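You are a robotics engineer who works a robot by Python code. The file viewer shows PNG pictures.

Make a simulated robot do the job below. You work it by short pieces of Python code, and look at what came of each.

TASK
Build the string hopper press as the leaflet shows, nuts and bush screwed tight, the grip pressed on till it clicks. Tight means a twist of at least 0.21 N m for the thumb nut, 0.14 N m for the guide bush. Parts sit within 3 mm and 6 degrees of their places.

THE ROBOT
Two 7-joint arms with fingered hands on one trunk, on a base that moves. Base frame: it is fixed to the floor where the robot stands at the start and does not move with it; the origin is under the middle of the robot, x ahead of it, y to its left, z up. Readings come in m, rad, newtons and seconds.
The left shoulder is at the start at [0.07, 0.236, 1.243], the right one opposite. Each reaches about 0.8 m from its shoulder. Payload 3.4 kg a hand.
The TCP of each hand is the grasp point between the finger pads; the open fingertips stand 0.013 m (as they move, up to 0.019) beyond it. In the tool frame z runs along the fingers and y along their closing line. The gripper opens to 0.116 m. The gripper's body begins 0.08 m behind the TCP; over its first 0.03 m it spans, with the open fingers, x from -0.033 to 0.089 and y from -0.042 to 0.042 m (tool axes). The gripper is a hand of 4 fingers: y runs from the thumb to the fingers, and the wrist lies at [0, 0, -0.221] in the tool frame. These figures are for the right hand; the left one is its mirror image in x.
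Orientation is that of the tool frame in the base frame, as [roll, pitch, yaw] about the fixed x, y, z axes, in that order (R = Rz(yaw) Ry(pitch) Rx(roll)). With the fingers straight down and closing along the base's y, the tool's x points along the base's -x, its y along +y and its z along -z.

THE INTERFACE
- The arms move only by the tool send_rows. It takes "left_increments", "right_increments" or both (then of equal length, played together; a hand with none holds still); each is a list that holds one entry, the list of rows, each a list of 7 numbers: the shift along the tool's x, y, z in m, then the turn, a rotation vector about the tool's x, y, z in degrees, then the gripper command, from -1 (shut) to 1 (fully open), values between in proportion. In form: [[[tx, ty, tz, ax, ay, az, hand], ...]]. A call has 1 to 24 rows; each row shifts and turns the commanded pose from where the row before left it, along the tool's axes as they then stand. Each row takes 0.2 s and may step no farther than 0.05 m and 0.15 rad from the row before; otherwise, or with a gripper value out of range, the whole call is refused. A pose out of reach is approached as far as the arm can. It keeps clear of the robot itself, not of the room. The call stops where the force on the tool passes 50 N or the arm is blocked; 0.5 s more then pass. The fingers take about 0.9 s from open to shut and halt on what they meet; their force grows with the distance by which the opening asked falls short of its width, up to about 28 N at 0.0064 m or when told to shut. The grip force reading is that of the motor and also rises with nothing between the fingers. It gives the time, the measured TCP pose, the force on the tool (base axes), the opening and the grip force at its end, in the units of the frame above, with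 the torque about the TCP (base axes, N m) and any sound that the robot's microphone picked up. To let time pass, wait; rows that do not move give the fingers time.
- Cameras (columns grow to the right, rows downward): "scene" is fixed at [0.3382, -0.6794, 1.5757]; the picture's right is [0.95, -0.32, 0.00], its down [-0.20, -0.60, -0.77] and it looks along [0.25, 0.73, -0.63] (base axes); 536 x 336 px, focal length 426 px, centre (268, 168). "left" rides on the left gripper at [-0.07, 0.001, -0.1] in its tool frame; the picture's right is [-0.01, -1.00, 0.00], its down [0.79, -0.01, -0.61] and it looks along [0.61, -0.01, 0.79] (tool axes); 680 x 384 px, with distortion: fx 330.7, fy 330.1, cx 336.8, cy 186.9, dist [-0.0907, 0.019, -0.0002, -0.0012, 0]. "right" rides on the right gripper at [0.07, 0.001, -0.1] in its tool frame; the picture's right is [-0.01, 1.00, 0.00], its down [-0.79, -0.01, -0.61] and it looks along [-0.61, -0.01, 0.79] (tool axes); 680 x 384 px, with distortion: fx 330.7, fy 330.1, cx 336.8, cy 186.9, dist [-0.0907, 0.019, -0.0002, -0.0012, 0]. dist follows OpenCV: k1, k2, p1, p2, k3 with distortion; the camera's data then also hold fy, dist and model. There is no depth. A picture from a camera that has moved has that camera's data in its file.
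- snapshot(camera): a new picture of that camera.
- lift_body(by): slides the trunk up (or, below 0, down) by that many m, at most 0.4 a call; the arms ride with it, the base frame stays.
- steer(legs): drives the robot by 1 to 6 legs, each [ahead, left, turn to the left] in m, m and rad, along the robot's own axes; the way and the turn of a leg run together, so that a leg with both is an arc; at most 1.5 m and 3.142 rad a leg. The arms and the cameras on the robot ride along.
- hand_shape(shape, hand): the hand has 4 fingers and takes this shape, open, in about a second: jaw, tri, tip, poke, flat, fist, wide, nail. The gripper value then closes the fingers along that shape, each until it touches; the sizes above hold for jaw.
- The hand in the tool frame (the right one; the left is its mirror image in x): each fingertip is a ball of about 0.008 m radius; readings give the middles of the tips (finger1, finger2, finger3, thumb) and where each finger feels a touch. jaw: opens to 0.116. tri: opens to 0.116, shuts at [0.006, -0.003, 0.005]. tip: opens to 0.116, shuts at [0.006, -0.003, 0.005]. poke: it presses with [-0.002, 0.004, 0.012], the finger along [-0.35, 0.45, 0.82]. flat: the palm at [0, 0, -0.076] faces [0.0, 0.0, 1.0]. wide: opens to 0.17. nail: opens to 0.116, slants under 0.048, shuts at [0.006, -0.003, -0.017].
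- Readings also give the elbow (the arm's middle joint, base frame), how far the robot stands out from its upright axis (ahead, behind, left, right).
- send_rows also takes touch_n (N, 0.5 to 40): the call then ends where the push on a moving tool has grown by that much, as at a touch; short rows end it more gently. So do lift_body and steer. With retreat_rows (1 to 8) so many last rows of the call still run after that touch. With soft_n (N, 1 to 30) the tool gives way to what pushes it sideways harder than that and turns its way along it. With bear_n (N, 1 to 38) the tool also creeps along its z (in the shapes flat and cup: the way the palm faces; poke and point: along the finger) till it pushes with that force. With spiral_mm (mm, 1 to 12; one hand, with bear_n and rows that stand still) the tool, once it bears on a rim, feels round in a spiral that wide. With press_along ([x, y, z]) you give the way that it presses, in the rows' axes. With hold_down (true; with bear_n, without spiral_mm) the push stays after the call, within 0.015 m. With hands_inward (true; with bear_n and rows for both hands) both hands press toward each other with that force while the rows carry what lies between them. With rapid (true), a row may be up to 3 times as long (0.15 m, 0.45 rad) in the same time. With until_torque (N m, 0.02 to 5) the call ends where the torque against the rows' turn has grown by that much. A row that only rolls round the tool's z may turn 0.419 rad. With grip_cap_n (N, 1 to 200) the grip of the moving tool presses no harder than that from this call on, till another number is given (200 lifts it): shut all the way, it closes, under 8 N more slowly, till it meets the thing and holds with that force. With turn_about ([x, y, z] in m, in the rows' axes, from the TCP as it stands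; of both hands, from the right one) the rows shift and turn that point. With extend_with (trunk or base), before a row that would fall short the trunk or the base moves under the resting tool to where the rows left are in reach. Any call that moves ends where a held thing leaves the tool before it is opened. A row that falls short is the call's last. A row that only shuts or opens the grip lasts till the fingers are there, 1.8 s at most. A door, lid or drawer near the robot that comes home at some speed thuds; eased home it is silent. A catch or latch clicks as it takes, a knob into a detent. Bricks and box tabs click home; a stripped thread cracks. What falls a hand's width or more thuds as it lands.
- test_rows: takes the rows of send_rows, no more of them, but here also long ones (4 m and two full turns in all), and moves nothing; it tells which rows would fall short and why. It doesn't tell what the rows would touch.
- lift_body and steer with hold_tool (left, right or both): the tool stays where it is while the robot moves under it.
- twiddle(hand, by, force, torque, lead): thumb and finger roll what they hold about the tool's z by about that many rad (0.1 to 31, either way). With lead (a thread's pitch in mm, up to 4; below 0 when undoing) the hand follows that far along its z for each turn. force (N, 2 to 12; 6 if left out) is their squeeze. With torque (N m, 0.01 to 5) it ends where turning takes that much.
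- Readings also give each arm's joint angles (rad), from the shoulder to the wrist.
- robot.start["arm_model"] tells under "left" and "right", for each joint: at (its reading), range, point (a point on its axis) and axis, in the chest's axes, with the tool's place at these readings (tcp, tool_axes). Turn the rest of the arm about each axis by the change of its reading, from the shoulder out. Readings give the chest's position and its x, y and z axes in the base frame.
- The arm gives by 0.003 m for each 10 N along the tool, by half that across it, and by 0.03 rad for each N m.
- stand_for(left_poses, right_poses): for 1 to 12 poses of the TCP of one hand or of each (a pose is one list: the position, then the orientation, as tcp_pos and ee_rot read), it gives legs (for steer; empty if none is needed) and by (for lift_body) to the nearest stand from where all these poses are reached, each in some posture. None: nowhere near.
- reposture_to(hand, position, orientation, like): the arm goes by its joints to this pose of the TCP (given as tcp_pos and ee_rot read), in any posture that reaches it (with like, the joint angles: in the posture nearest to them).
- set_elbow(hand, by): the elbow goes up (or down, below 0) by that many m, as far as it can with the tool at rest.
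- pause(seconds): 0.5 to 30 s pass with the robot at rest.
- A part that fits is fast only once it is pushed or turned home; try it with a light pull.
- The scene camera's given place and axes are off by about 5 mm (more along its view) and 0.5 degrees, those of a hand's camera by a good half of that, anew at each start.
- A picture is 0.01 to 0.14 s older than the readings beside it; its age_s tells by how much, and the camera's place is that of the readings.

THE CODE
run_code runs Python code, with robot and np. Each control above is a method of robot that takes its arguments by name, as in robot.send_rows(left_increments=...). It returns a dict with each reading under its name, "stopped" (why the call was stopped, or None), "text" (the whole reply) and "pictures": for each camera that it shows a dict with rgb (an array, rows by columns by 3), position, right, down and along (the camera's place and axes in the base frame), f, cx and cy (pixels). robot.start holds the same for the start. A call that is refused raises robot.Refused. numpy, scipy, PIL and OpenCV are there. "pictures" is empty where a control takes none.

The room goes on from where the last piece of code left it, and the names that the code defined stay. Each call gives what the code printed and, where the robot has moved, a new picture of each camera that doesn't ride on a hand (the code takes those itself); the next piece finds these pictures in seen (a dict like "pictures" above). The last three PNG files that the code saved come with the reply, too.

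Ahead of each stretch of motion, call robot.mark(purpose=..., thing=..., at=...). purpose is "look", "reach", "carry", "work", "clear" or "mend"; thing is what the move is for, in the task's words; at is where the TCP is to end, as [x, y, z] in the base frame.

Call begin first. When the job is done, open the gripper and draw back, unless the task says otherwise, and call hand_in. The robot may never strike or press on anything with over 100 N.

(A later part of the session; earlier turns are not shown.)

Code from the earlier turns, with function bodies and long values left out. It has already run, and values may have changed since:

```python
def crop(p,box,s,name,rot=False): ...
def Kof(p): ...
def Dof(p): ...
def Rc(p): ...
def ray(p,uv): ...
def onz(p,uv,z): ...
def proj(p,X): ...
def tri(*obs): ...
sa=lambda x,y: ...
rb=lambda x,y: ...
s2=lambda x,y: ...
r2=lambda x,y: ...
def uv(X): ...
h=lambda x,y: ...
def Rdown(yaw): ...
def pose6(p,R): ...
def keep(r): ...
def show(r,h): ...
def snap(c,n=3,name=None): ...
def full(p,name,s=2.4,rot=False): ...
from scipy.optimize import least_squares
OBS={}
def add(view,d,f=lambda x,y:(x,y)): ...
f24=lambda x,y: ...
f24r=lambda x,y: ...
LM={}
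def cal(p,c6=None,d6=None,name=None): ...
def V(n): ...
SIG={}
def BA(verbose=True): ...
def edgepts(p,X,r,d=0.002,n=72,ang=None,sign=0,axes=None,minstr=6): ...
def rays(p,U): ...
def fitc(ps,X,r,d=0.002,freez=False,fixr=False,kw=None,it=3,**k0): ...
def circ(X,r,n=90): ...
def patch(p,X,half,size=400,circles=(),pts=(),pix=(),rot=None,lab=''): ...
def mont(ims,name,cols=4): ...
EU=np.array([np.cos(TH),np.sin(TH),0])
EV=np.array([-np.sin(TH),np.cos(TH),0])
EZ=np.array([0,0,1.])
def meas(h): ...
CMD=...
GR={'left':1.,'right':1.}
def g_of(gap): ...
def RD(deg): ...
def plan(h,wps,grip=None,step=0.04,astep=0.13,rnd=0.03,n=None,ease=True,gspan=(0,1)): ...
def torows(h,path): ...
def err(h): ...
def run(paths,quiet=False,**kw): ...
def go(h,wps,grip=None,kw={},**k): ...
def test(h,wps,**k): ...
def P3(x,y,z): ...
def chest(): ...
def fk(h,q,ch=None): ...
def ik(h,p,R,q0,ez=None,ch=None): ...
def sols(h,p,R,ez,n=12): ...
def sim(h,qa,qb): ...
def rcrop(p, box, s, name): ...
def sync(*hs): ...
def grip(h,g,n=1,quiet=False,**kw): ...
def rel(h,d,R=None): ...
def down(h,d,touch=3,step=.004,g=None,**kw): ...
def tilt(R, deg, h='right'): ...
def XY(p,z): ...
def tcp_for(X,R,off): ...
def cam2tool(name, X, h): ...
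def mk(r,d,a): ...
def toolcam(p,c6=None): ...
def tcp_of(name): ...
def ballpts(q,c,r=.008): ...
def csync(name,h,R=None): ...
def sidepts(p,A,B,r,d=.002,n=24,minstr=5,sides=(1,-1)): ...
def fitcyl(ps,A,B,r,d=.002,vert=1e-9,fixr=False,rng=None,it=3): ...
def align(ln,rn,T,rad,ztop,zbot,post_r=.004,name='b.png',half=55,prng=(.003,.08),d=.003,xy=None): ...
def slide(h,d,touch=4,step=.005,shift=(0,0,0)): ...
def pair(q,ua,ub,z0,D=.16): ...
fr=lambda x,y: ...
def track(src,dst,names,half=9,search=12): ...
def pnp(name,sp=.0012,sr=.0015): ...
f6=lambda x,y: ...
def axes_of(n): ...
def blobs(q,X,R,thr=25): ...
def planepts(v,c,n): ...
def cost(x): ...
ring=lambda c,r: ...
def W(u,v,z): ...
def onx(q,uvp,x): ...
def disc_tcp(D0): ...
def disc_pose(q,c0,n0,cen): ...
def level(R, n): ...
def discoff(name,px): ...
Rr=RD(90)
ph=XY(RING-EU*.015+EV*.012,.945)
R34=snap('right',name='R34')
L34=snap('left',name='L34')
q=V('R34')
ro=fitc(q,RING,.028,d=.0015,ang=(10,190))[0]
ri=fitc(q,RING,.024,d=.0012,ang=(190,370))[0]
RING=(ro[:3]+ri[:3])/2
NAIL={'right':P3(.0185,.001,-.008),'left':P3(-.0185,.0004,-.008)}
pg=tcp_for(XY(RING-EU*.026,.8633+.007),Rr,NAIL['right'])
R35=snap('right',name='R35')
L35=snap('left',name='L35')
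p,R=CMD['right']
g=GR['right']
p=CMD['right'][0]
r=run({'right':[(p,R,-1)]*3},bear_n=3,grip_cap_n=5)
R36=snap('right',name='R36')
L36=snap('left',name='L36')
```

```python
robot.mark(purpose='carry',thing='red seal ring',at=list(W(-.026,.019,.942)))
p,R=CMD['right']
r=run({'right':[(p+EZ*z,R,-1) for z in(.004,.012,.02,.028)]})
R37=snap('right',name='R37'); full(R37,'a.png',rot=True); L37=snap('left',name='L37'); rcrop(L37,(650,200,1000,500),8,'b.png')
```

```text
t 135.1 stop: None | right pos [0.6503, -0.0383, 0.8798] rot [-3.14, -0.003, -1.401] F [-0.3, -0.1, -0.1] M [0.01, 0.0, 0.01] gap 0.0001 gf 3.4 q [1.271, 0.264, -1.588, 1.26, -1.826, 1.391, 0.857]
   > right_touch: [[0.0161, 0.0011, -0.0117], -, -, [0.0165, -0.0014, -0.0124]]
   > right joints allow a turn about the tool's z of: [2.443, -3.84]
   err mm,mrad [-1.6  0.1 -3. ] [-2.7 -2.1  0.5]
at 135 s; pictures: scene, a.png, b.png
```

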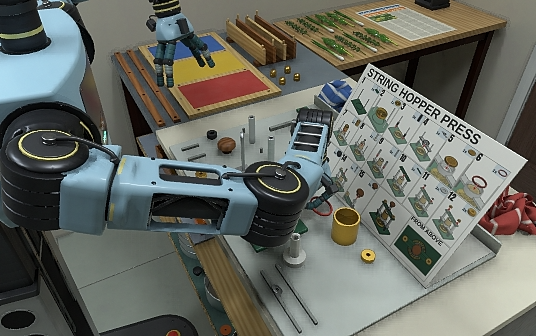

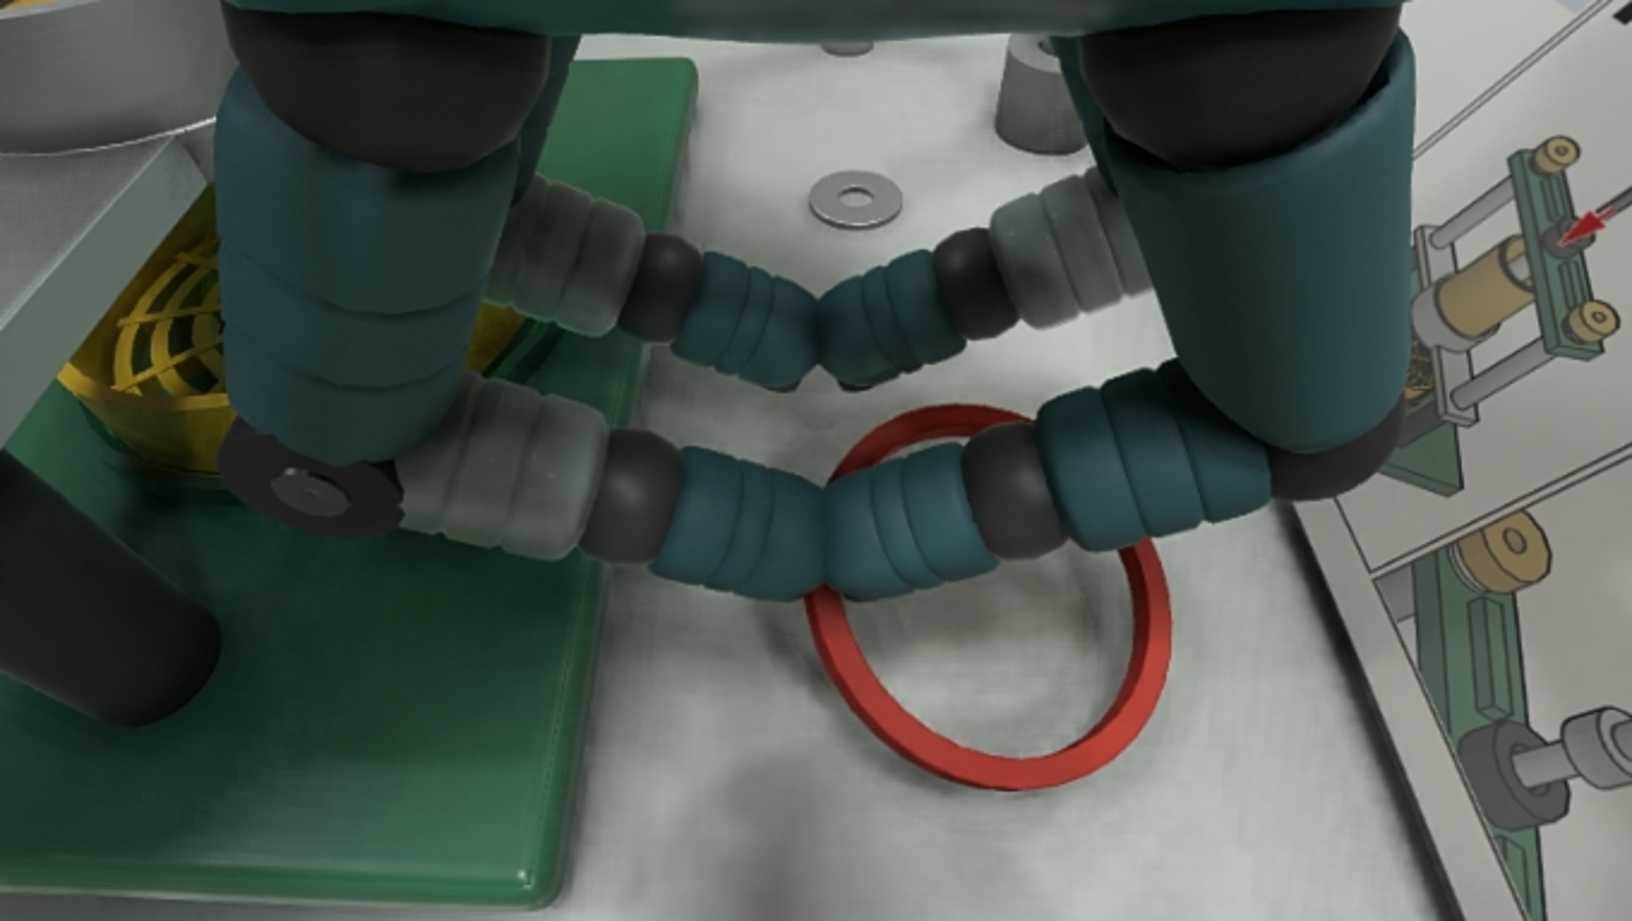

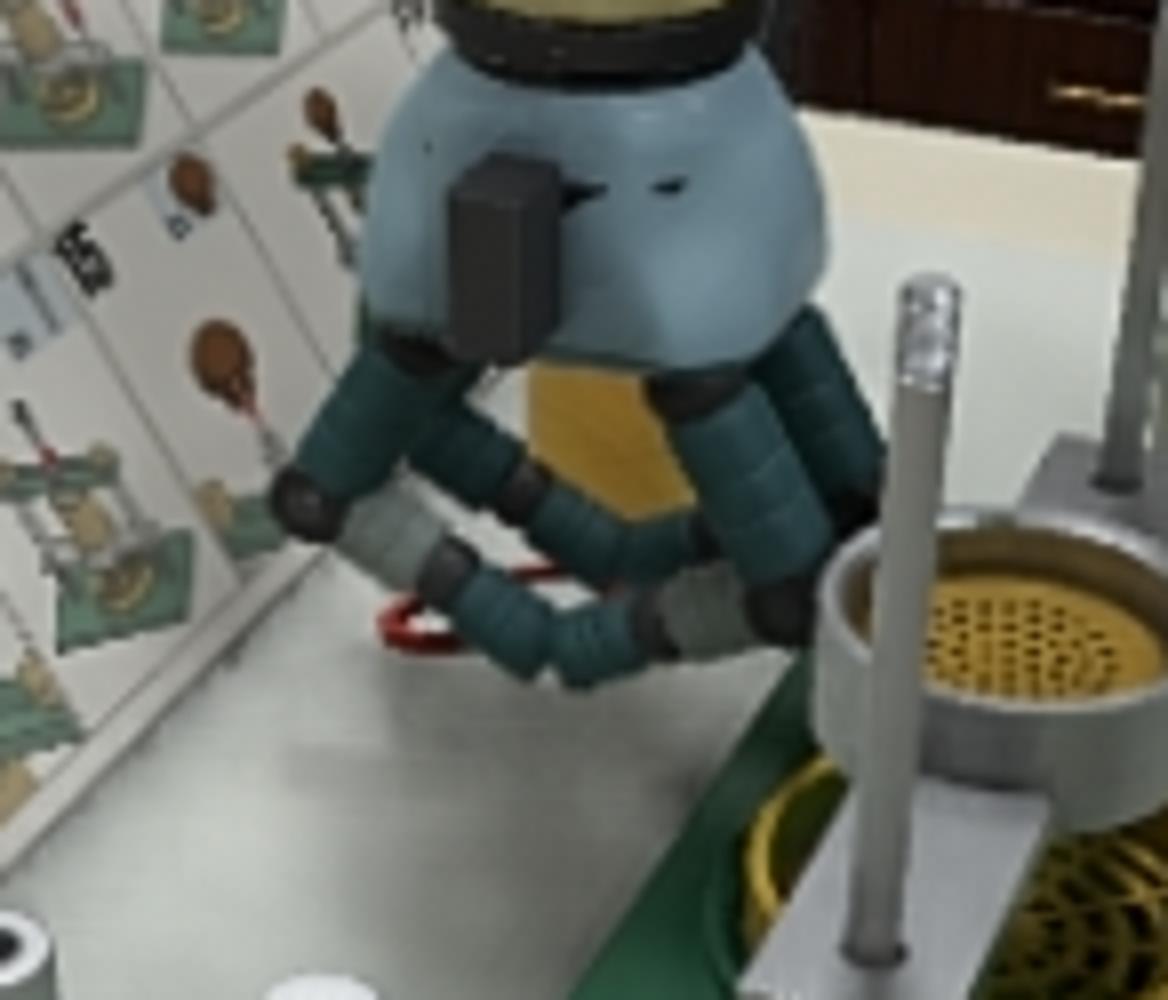

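```python
def redpix(p,c=None,rad=None):
    a=p['acc']; m=(a[...,0]>1.8*a[...,1]+8)&(a[...,0]>1.8*a[...,2]+8)&(np.abs(a[...,1]-a[...,2])<14)
    U=np.argwhere(m)[:,::-1].astype(float)
    if c is not None: U=U[np.linalg.norm(U-c,axis=1)<rad]
    return U
def ringfit(qs,c0,n0,r=.0264):
    Ds=[]
    for q in qs:
        U=redpix(q,proj(q,c0)[0],1.5*r*q['f']/np.linalg.norm(c0-q['position'])); U=U[::max(1,len(U)//700)]; D=rays(q,U); Ds.append(D/np.linalg.norm(D,axis=1)[:,None])
    a=np.linspace(0,2*np.pi,720,endpoint=False)
    def un(x): return x[:3],axes_of(n0+x[3]*axes_of(n0)[0]+x[4]*axes_of(n0)[1])
    def res(x):
        c,(ex,ey,n)=un(x); Q=c+r*(np.cos(a)[:,None]*ex+np.sin(a)[:,None]*ey); o=[]
        for q,D in zip(qs,Ds):
            Y=Q-q['position']; Y/=np.linalg.norm(Y,axis=1)[:,None]; o.append(np.sqrt(np.maximum(2-2*(D@Y.T).max(1),1e-12))*np.linalg.norm(c0-q['position'])*1000)
        return np.concatenate(o)
    s=least_squares(res,np.r_[c0,0,0],x_scale=[.001]*3+[.03]*2,diff_step=None,loss='soft_l1',f_scale=2); c,ax=un(s.x); return c,ax[2],np.sqrt((s.fun**2).mean())
c,n,e=ringfit([toolcam(R37)],P3(.017,-.024,-.002),axes_of([0,-.3,-1])[2]); print(c,n,np.degrees(np.arccos(-n[2])),e)
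c2,n2,e=ringfit([toolcam(R36)],P3(.017,-.026,-.01),P3(0,0,-1)); print(c2,n2,e)
```

```text
[ 0.0173 -0.0241 -0.0039] [ 0.2052 -0.2784 -0.9383] 20.23183850813074 1.3204017839278335
[ 0.0189 -0.0252 -0.013 ] [ 0.0078 -0.0058 -1.    ] 1.366088382773022
at 135 s; pictures: none, as the robot has not moved
```

```python
CUP=P3(.5456,-.002,.948)
ph=tcp_for(CUP+EZ*.032,Rr,P3(.018,-.0248,-.004)); print(ph)
p,R=CMD['right']; CMD['right']=(meas('right')[0],Rr)
r=go('right',[(XY(p+EU*.012,.92),Rr),(XY(p+EU*.008+EV*.02,.995),Rr),(XY(ph,1.0),Rr),(ph,Rr)],step=.018,rnd=.02)
R38=snap('right',name='R38'); full(R38,'a.png',rot=True); L38=snap('left',name='L38'); rcrop(L38,(780,170,1130,470),8,'b.png')
```

```text
[0.5181 0.0116 0.976 ]
t 139.1 stop: None | right pos [0.5198, 0.0129, 0.9757] rot [-3.14, -0.003, -1.401] F [-0.2, -0.4, 1.4] M [0.0, 0.0, 0.03] gap 0.0001 gf 3.3 q [1.379, 0.309, -1.531, 1.843, -1.756, 1.604, 1.361]
   > right_touch: [[0.017, 0.0005, -0.0133], -, -, [0.0171, -0.0022, -0.0121]]
   > right joints allow a turn about the tool's z of: [1.745, -4.363]
   err mm,mrad [ 1.7  1.3 -0.3] [-2.7 -2.1  0.5]
at 139 s; pictures: scene, a.png, b.png
```

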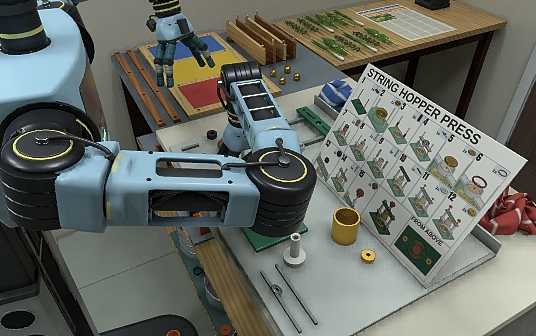

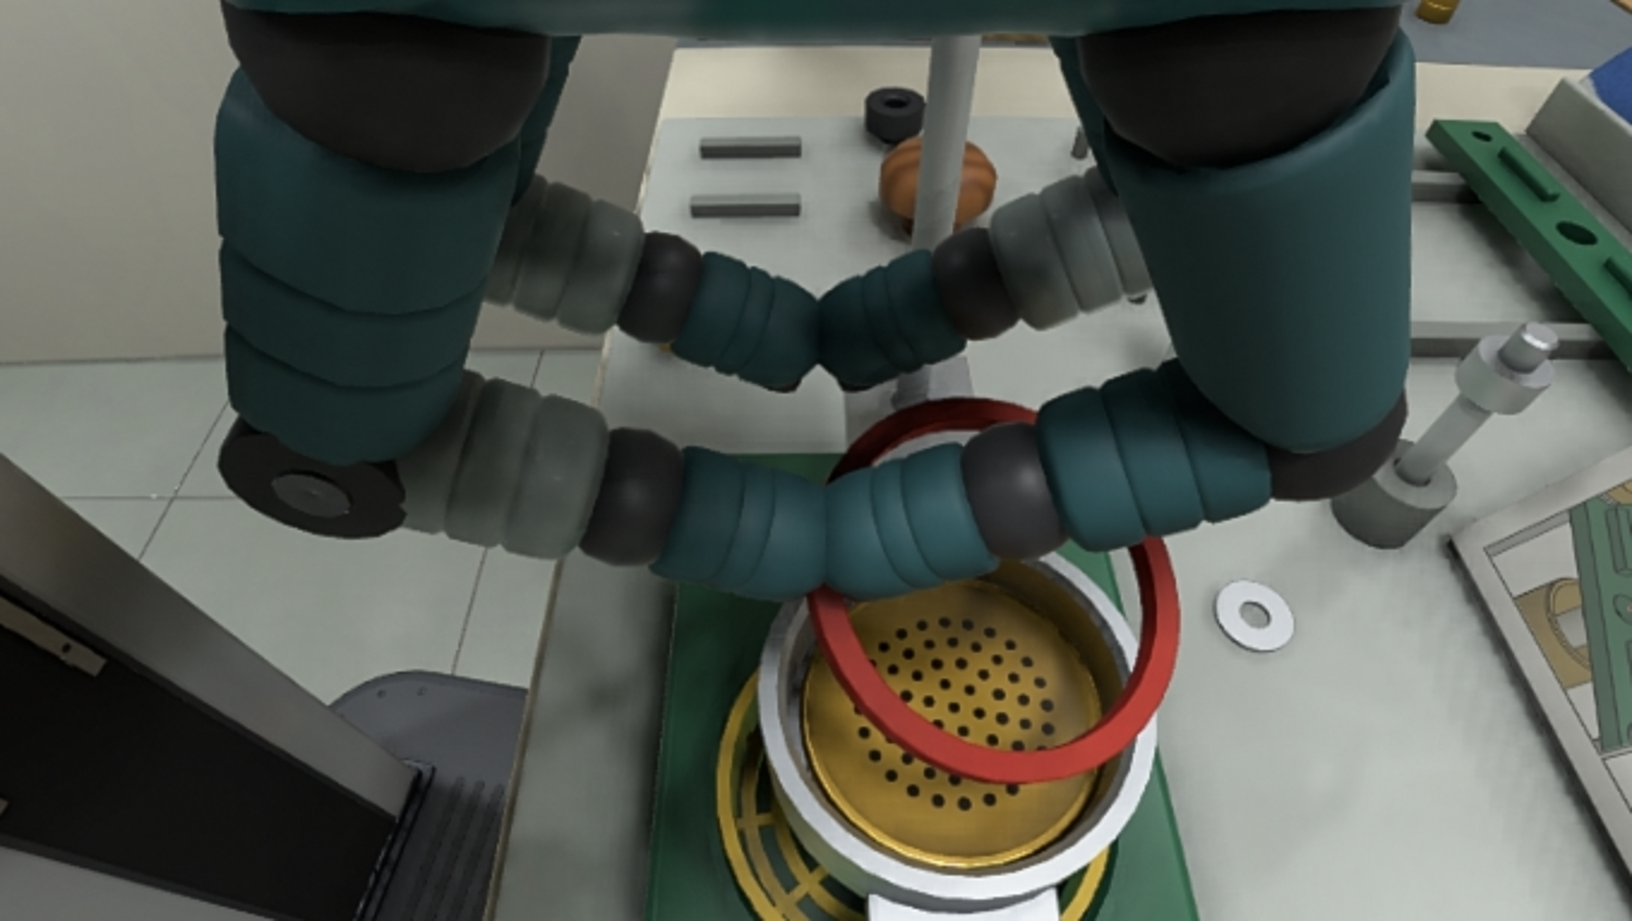

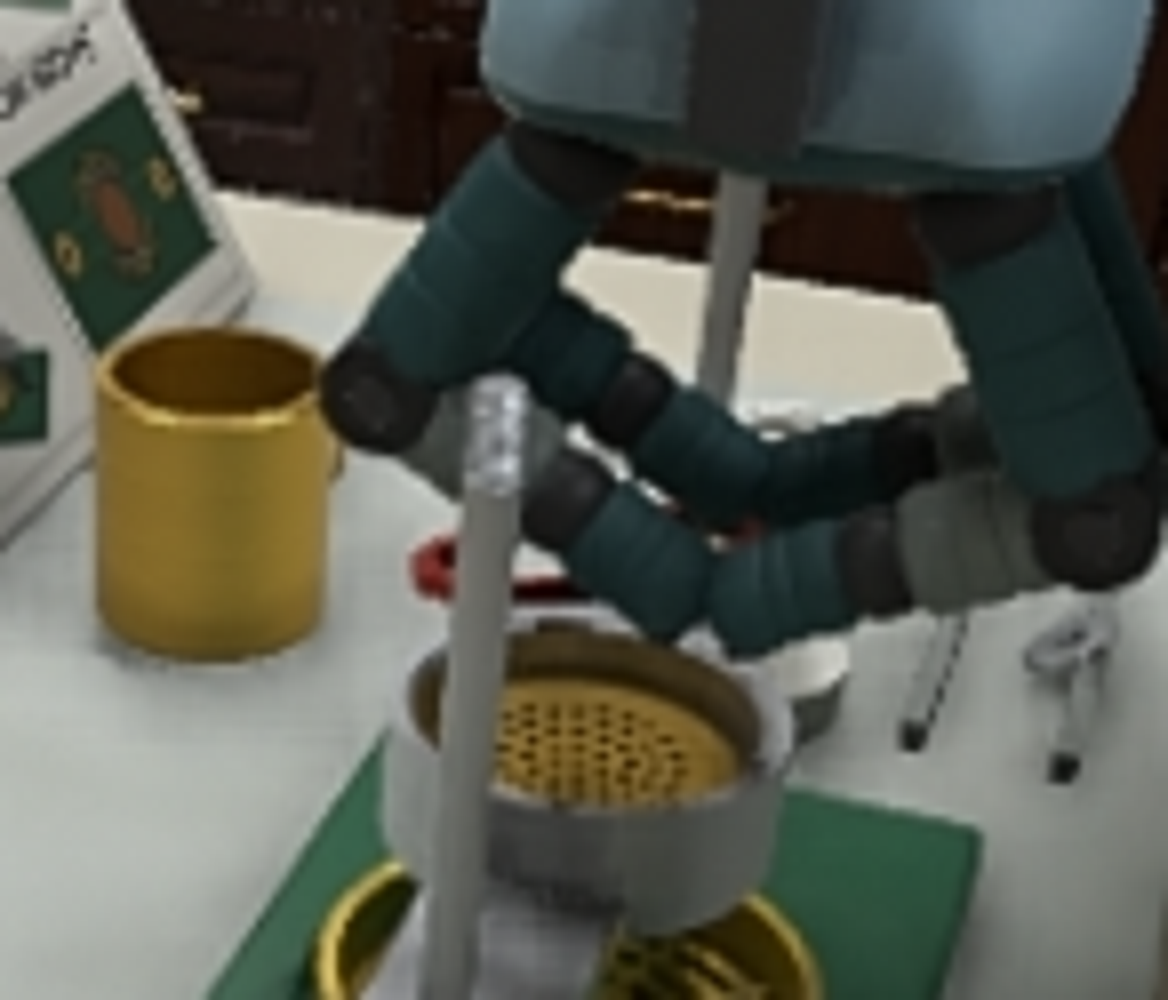

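```python
def ringoff(name,px):
    q=V(name); tp,Rt=tcp_of(name)
    c,n,e=ringfit([q],tp+Rt@P3(.017,-.024,-.004),Rt@P3(.2,-.28,-.94))
    dc,dn,k,e1=disc_pose(q,XY(CUP,.938),EZ,f24r(*px))
    rim,E,e2=fitc(q,CUP,.0339,d=.0025,ang=(200,400),fixr=True)
    print('tcp',tp,'ring',c,n,round(e,2),'tool',cam2tool(name,c,'right'),'disc',dc,k,'rim',rim,round(e2,2),'off',((c-rim[:3])*1000).round(1))
    ex,ey,_=axes_of(n); a=np.linspace(0,6.3,60)
    mont([patch(q,CUP+EZ*.01,120,900,circles=[rim],pix=proj(q,c+.0264*(np.cos(a)[:,None]*ex+np.sin(a)[:,None]*ey)),rot=True)],'a.png',1); return c,n,rim
c,n,rim=ringoff('R38',(955,709))
```

```text
tcp [0.5183 0.0131 0.9761] ring [0.5454 0.0009 0.9805] [ 0.2663 -0.1792  0.9471] 1.25 tool [ 0.0166 -0.0247 -0.0043] disc [ 0.5445 -0.0037  0.9406] 48 rim [ 0.544  -0.0031  0.948   0.0339] 0.43 off [ 1.3  4.  32.5]
at 139 s; pictures: a.png
```

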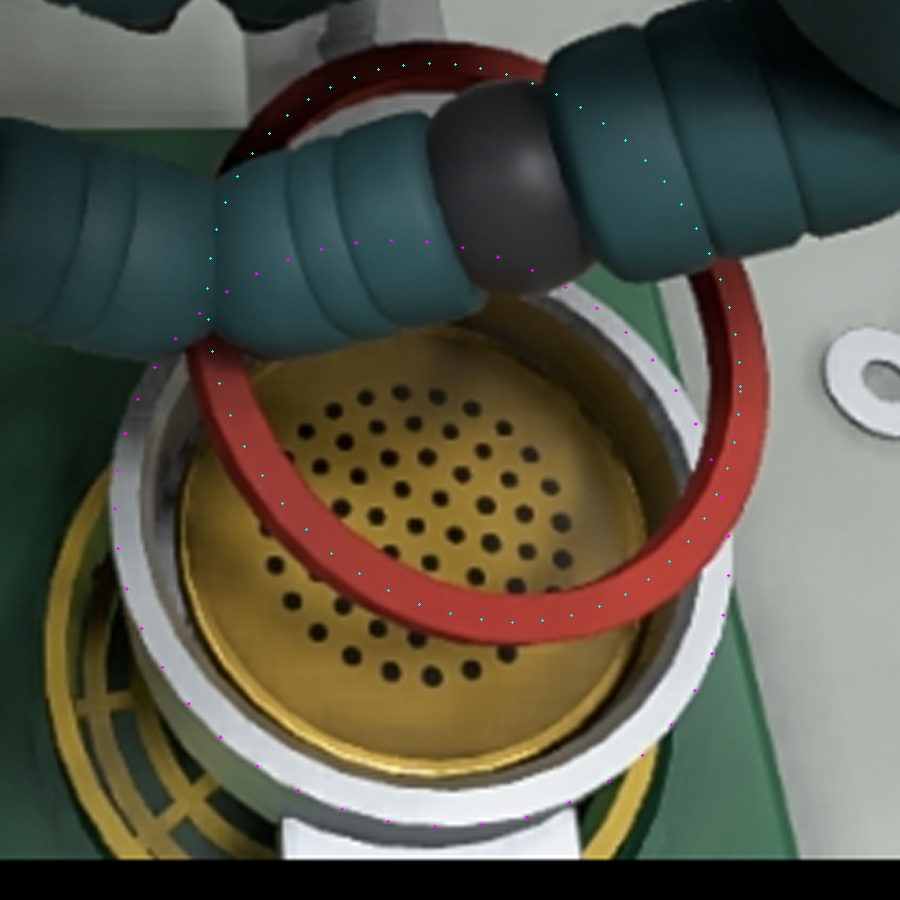

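```python
r=go('right',[rel('right',(-.0016,-.0042,-.008)),rel('right',(-.0016,-.0042,-.020))],step=.01,rnd=.004)
R39=snap('right',name='R39'); c,n,rim=ringoff('R39',(975,650))
```

```text
t 140.3 stop: None | right pos [0.5177, 0.0074, 0.9554] rot [-3.14, -0.003, -1.401] F [0.0, 0.3, -0.9] M [0.02, 0.03, 0.0] gap 0.0001 gf 2.8 q [1.349, 0.323, -1.562, 1.847, -1.794, 1.569, 1.356]
   > right_touch: [[0.0164, 0.0, -0.0127], -, -, [0.0165, -0.0018, -0.0128]]
   > right joints allow a turn about the tool's z of: [1.745, -4.363]
   err mm,mrad [ 1.2  0.  -0.6] [-2.7 -2.1  0.5]
tcp [0.518  0.0091 0.9563] ring [ 0.545  -0.0032  0.961 ] [ 0.2687 -0.1666  0.9487] 1.32 tool [ 0.0167 -0.0245 -0.0046] disc [ 0.474  -0.0462  1.1291] 53 rim [ 0.5456 -0.0032  0.948   0.0339] 0.64 off [-0.6  0.  13. ]
at 140 s; pictures: scene, a.png
```

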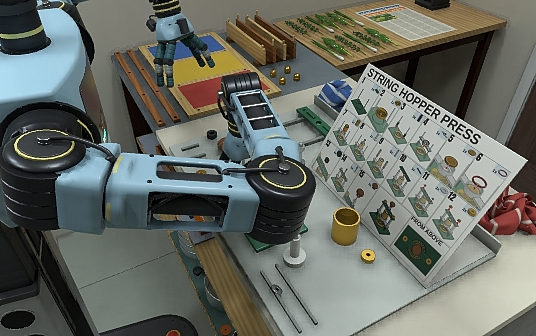

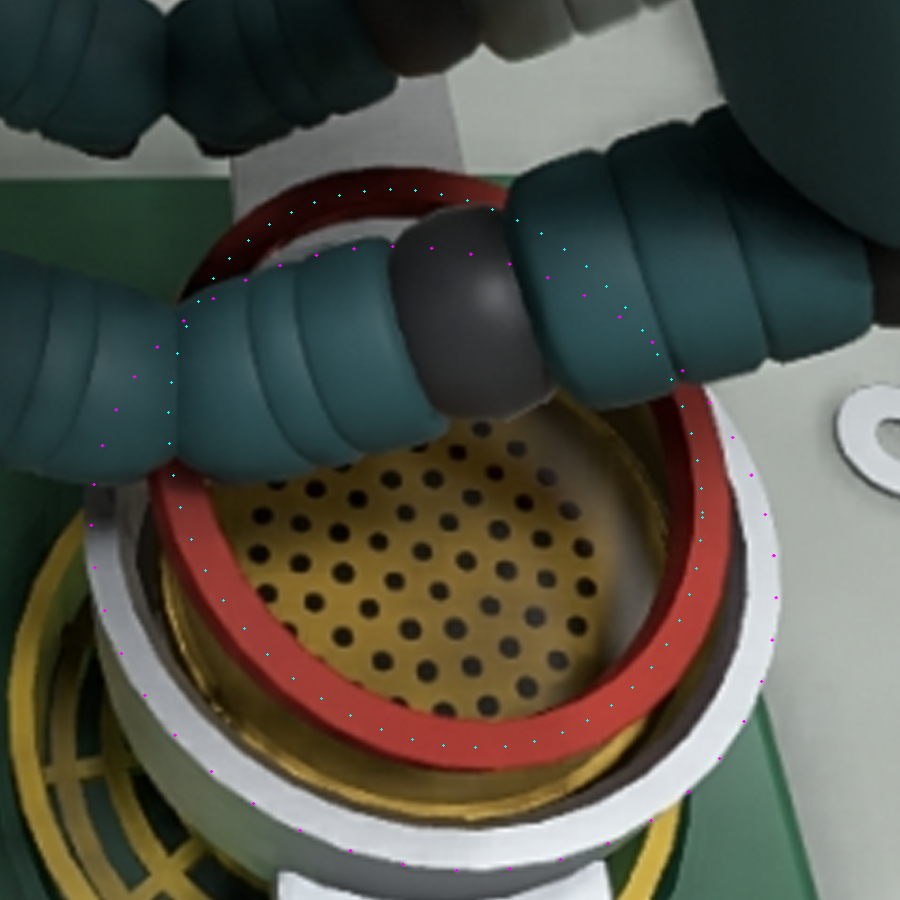

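```python
r=slide('right',.018,touch=1.5,step=.002)
R40=snap('right',name='R40'); full(R40,'a.png',rot=True)
```

```text
t 142.5 stop: None | right pos [0.5185, 0.0065, 0.9397] rot [-3.14, -0.003, -1.401] F [0.6, 0.0, 0.5] M [0.0, 0.0, 0.01] gap 0.0001 gf 2.8 q [1.323, 0.325, -1.588, 1.834, -1.827, 1.539, 1.349]
   > right_touch: [[0.0172, 0.0008, -0.0139], -, -, -]
   > right joints allow a turn about the tool's z of: [1.92, -4.363]
   err mm,mrad [ 2.  -0.9  1.7] [-2.7 -2.1  0.5]
at 142 s; pictures: scene, a.png
```

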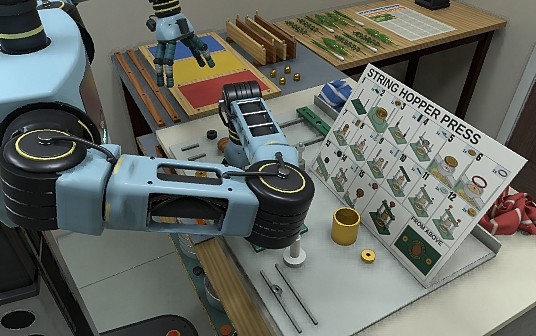

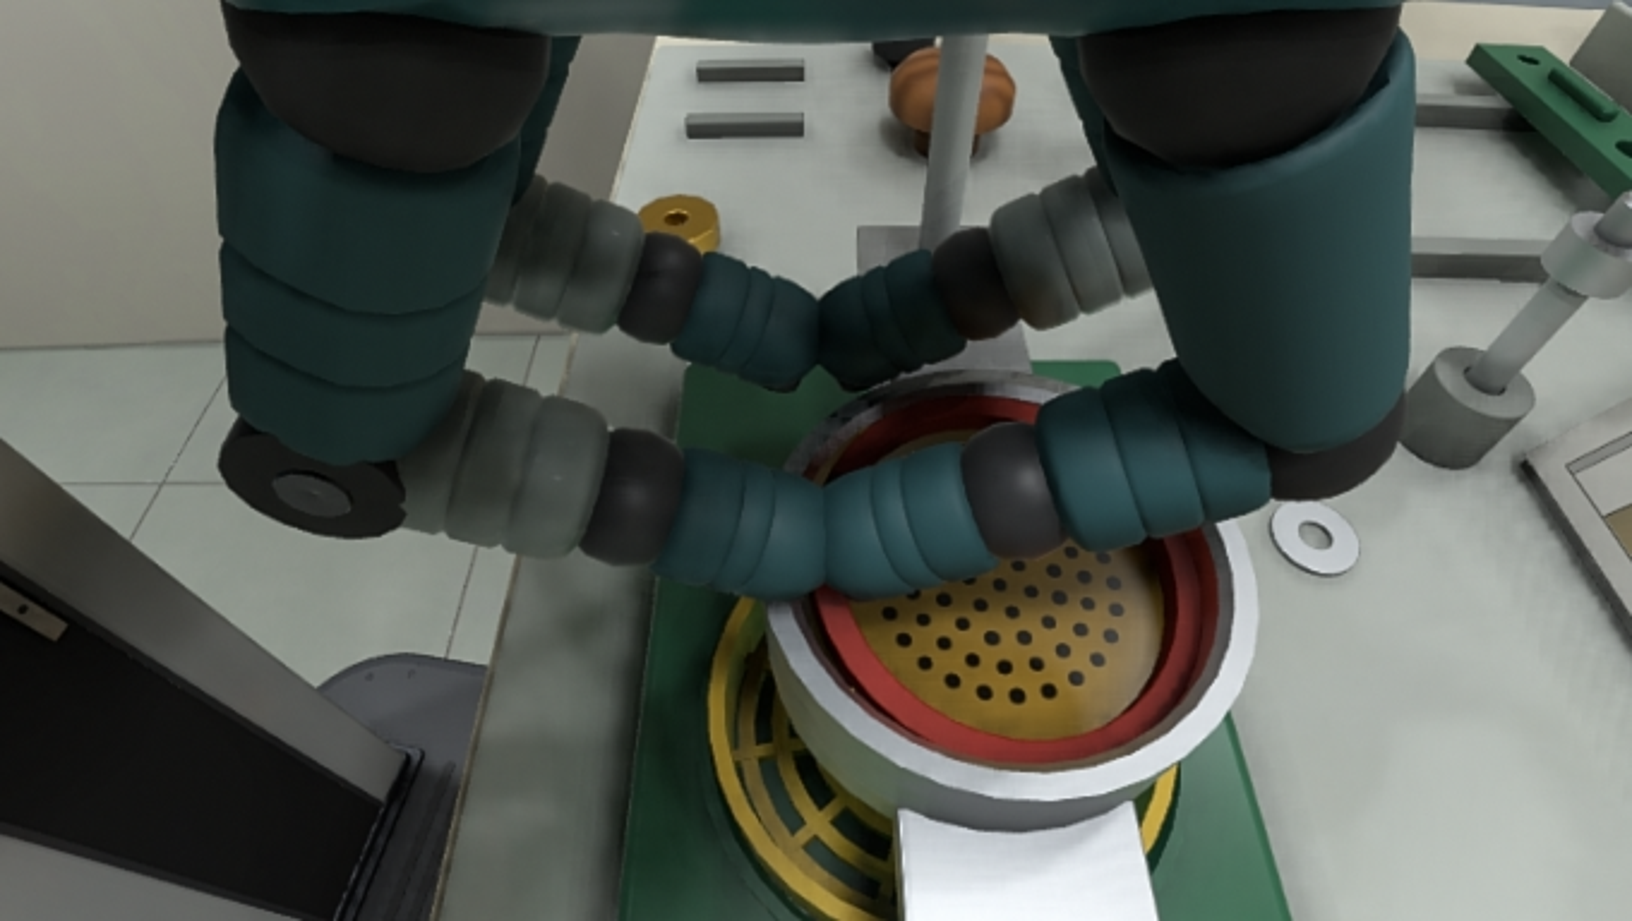

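```python
p,R=CMD['right']; g=g_of(.016)
robot.mark(purpose='clear',thing='red seal ring',at=list(XY(p,1.0)))
r=run({'right':[(p+EZ*.001,R,g)]*3+[(p+EZ*z,R,g) for z in(.008,.025,.045,.06)]})
R41=snap('right',name='R41'); full(R41,'a.png',rot=True); L41=snap('left',name='L41'); rcrop(L41,(780,170,1130,470),8,'b.png')
q=V('R41'); print(ringfit([q],XY(CUP,.941),EZ),fitc(q,CUP,.0339,d=.0025,ang=(200,400),freez=True,fixr=True)[0])
```

```text
t 145.0 stop: None | right pos [0.5189, 0.0086, 0.9996] rot [-3.138, -0.002, -1.401] F [0.0, 0.3, 0.8] M [-0.03, 0.02, 0.0] gap 0.0165 gf 0.0 q [1.41, 0.325, -1.491, 1.873, -1.712, 1.642, 1.368]
   > right joints allow a turn about the tool's z of: [1.745, -4.363]
   err mm,mrad [2.4 1.2 1.6] [-1.4 -3.9  0.5]
(array([ 0.5454, -0.0051,  0.9451]), array([-0.0643,  0.0708,  0.9954]), np.float64(1.4590135819001118)) [ 0.5453 -0.0038  0.9498  0.0339]
at 145 s; pictures: scene, a.png, b.png
```

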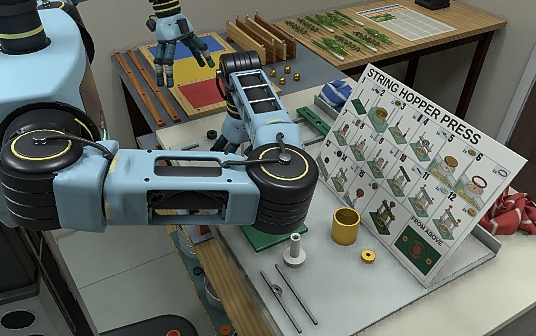

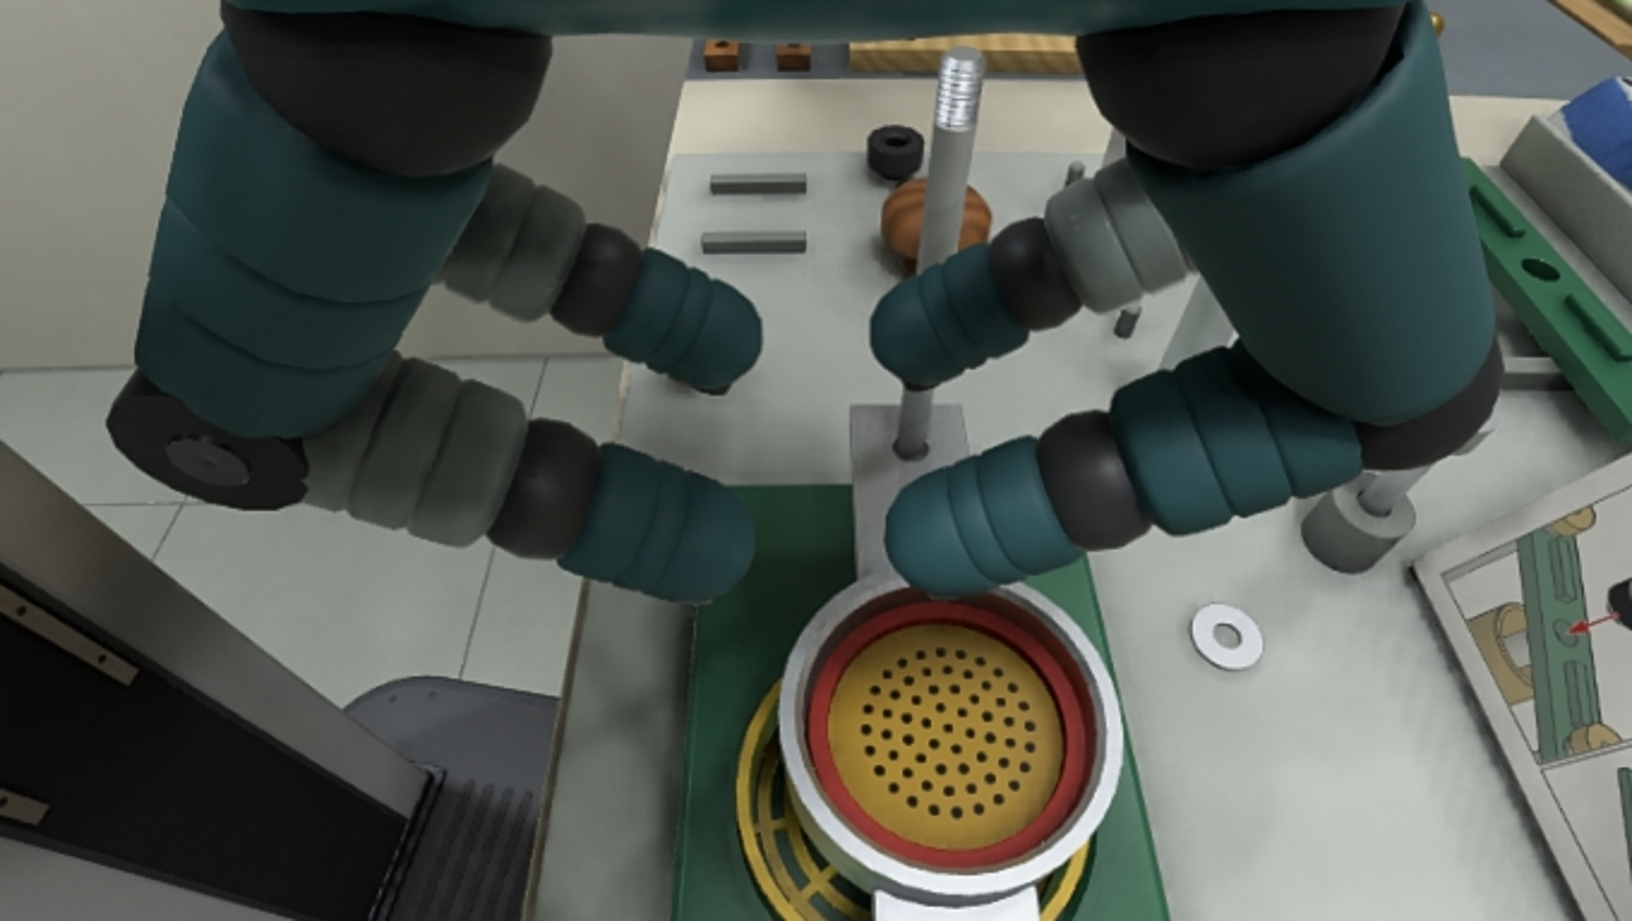

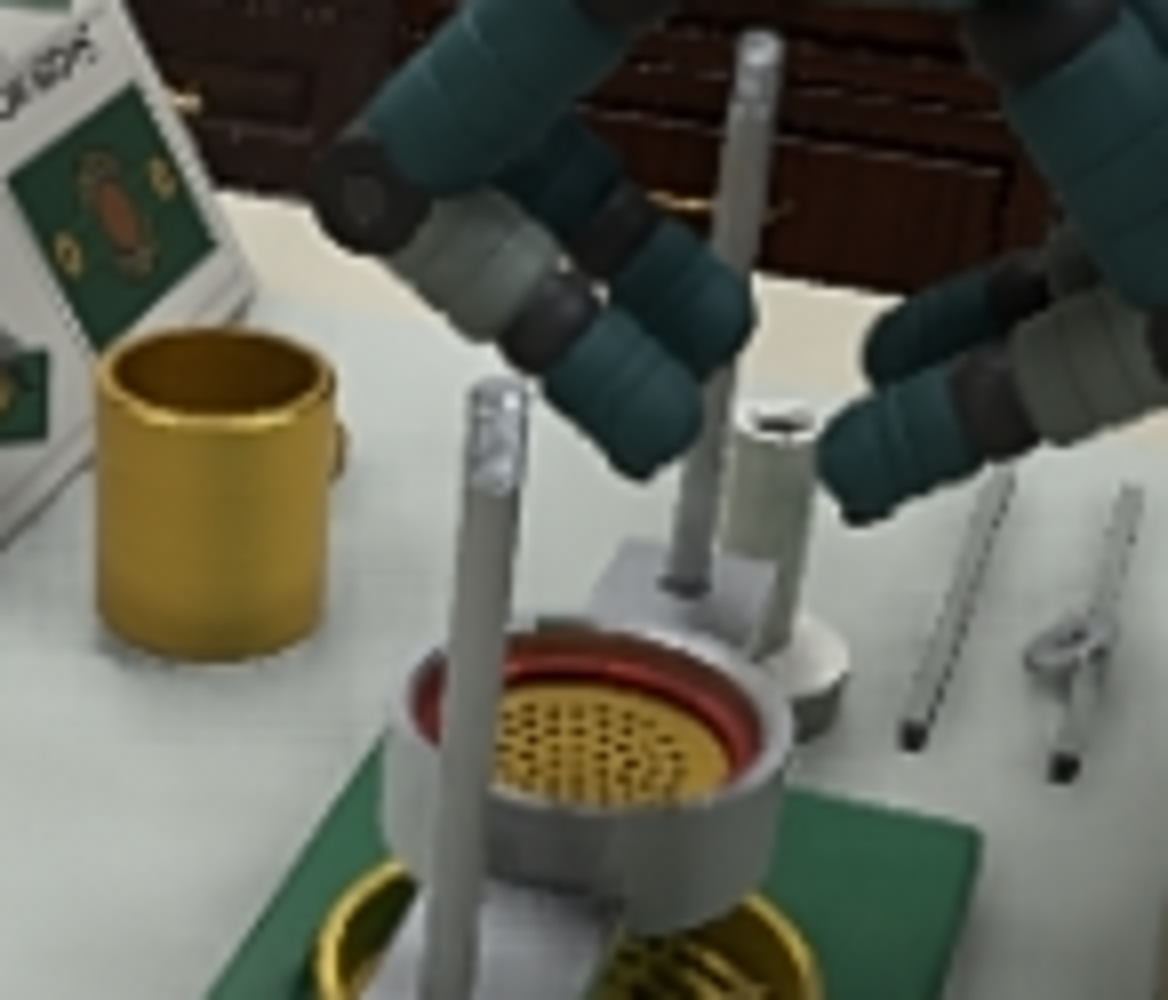

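```python
BAR=LM['barrel top']; p,R=CMD['right']; R0r=RD(0)
robot.mark(purpose='reach',thing='barrel',at=list(XY(BAR,.915)))
r=go('right',[(XY(p,1.075),RD(80)),(P3(.62,-.08,1.085),RD(35)),(XY(BAR,1.0),R0r)],grip=g_of(.085),step=.042,astep=.14)
r=robot.hand_shape(shape='jaw',hand='right'); keep(r); GR['right']=1.
R42=snap('right',name='R42'); full(R42,'a.png',rot=True)
```

```text
t 148.4 stop: None | right pos [0.6967, -0.1344, 1.0009] rot [-3.141, -0.002, -2.972] F [-0.5, -0.4, 0.3] M [0.0, -0.01, 0.02] gap 0.0845 gf 0.1 q [1.45, 0.48, -1.449, 1.3, -1.693, 1.607, 2.215]
   > right joints allow a turn about the tool's z of: [0.698, -5.061]
   err mm,mrad [ 0.6 -0.   0.9] [-0.9  1.9  0.3]
at 149 s; pictures: scene, a.png
```

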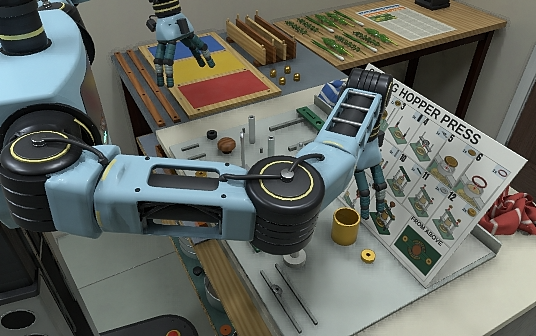

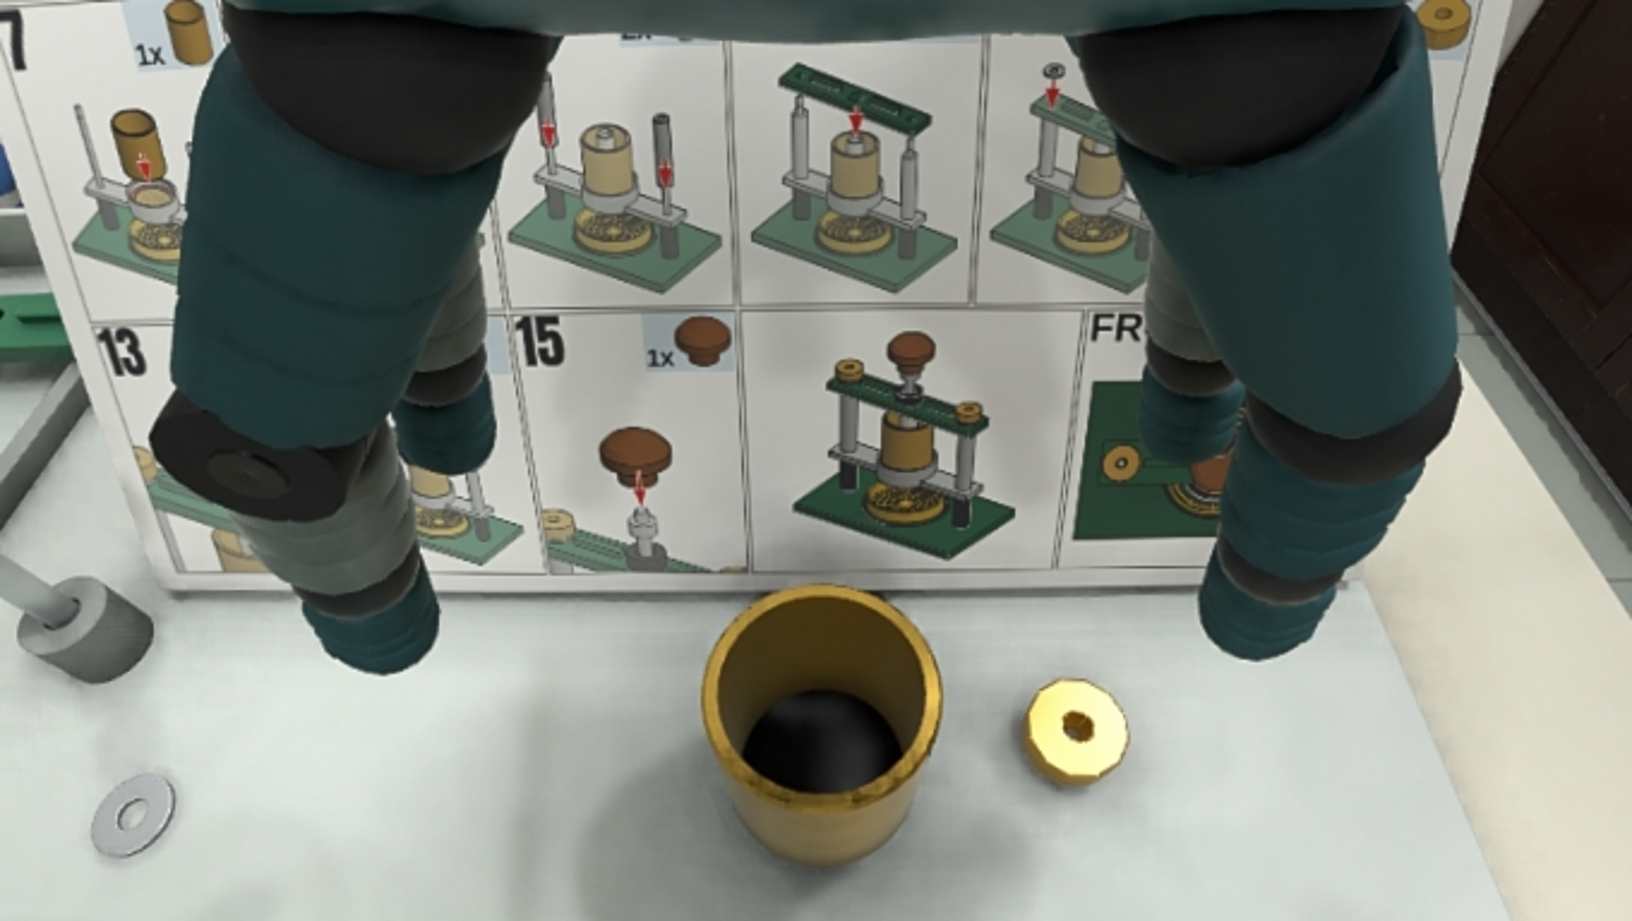

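```python
add('R42',{'nutR':(1077,725),'washer2':(133,815),'barrel top':(822,690)},f24r); del OBS['R42','barrel top']
add('L33',{'postL top':(930,289),'postR top':(1008,185),'long1':(490,657),'long2':(648,487),'nutL':(999,767),'washer2':(747,507),'barrel top':(846,281),'piston top':(1015,298),'bar hole':(134,673),'base FL':(1008,645),'base BL':(778,574)},f24r)
for k in('base FL','base BL'): SIG['L33',k]=1.2
for k in [k for k in OBS if k[1]=='disc']: del OBS[k]
BA(); 
for k in('postL top','postR top','barrel top','piston top','long1','long2','washer2','washer1','nutL','nutR','bush','bar hole','mat2'): print(k,LM[k],uv(LM[k]))
q=V('R42'); x,E,e=fitc(q,LM['barrel top'],.0244,d=.0015,ang=(-100,100)); xo=fitc(q,x[:3],.028,d=.001,ang=(-90,90))[0]; print(x,xo,e)
csync('R42','right',R0r); pg=tcp_for(XY(x,x[2]-.012),R0r,(0,.001,.0048)); print(pg)
r=go('right',[(pg,R0r)],grip=g_of(.062),gspan=(0,.6),step=.025)
r=grip('right',-1,n=2,grip_cap_n=18)
R43=snap('right',name='R43'); full(R43,'a.png',rot=True); rcrop(R42,(480,40,1080,590),6,'b.png')
```

```text
L0 rms 0.46 []
L1 rms 0.32 []
L10 rms 0.18 []
L12 rms 0.11 []
L15 rms 0.19 []
L17 rms 0.18 []
L18 rms 0.18 []
L19 rms 0.13 []
L2 rms 0.40 [('base BL', [-0.2, 0.9])]
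L3 rms 0.21 []
L33 rms 0.38 [('base BL', [1.0, -0.4])]
L4 rms 0.29 []
L5 rms 0.09 []
L6 rms 0.46 []
L9 rms 0.20 []
R0 rms 0.43 [('base FL', [-0.4, -1.9])]
R1 rms 0.44 [('postL top', [-0.1, 1.0]), ('postL bot', [-0.9, -1.1])]
R17 rms 0.28 []
R18 rms 0.28 []
R2 rms 0.20 []
R3 rms 1.22 [('postR bot', [-1.7, -2.7])]
R34 rms 0.21 []
R4 rms 0.17 []
R42 rms 0.18 []
R5 rms 0.50 []
R6 rms 0.16 []
R7 rms 0.28 []
R8 rms 0.28 []
S0 rms 0.31 []
{'scene': array([-4.7086,  1.0504,  4.7361, -2.6433,  4.4182,  1.9682]), 'left': array([ 3.1673, -2.4713,  0.0769, -6.9772, -1.8186, -3.1383]), 'right': array([ 0.1832,  0.0654, -3.9419, -0.2382, -3.8933,  5.4567])}
postL top [0.5321 0.0768 1.0396] [-0.0009  0.0777]
postR top [ 0.5586 -0.0809  1.04  ] [-0.0014 -0.0822]
barrel top [ 0.696  -0.1349  0.9264] [ 0.125  -0.1585]
piston top [ 0.5696 -0.1597  0.9355] [-0.0038 -0.1617]
long1 [0.6119 0.2676 0.9478] [0.1099 0.2523]
long2 [0.6302 0.1589 0.9478] [0.1096 0.1422]
washer2 [0.6443 0.068  0.8652] [0.1082 0.0502]
washer1 [ 0.5081 -0.2197  0.8725] [-0.0745 -0.2105]
nutL [0.443  0.1622 0.8782] [-0.0743  0.177 ]
nutR [ 0.7151 -0.2068  0.8782] [ 0.1317 -0.2326]
bush [0.5091 0.3212 0.8837] [0.0176 0.3225]
bar hole [0.8032 0.3471 0.8866] [0.3118 0.2986]
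mat2 [ 0.5436 -0.0026  0.8812] [-0.003  -0.0024]
[ 0.6961 -0.1345  0.9264  0.0243] [ 0.6952 -0.1347  0.9264  0.0283] 0.07111162326961178
[ 0.6962 -0.1355  0.9192]
t 150.9 stop: None | right pos [0.6955, -0.1339, 0.9202] rot [-3.141, -0.001, -2.971] F [-0.8, 0.5, 0.5] M [-0.05, -0.01, -0.02] gap 0.0612 gf 0.0 q [1.325, 0.452, -1.504, 1.239, -1.766, 1.461, 2.192]
   > right joints allow a turn about the tool's z of: [0.873, -5.061]
   err mm,mrad [-0.7  1.6  1. ] [-0.8  0.9  1.3]
t 152.6 stop: None | right pos [0.6957, -0.1343, 0.9199] rot [3.141, -0.001, -2.971] F [0.8, -0.8, 0.2] M [0.01, 0.0, 0.01] gap 0.0399 gf 18.0 q [1.325, 0.454, -1.504, 1.239, -1.768, 1.459, 2.192]
   > right_touch: [[0.0155, 0.0219, 0.0055], [-0.0163, 0.024, 0.004], [-0.0165, -0.0239, 0.0036], [0.0154, -0.0227, 0.0044]]
   > right joints allow a turn about the tool's z of: [0.873, -5.061]
   err mm,mrad [-0.5  1.2  0.7] [0.4 1.1 1.3]
   tips [[0.0194, 0.0269, 0.0049], [-0.0199, 0.0278, 0.0041], [-0.0188, -0.0279, 0.0044], [0.0186, -0.0265, 0.0041]]
at 153 s; pictures: scene, a.png, b.png
```

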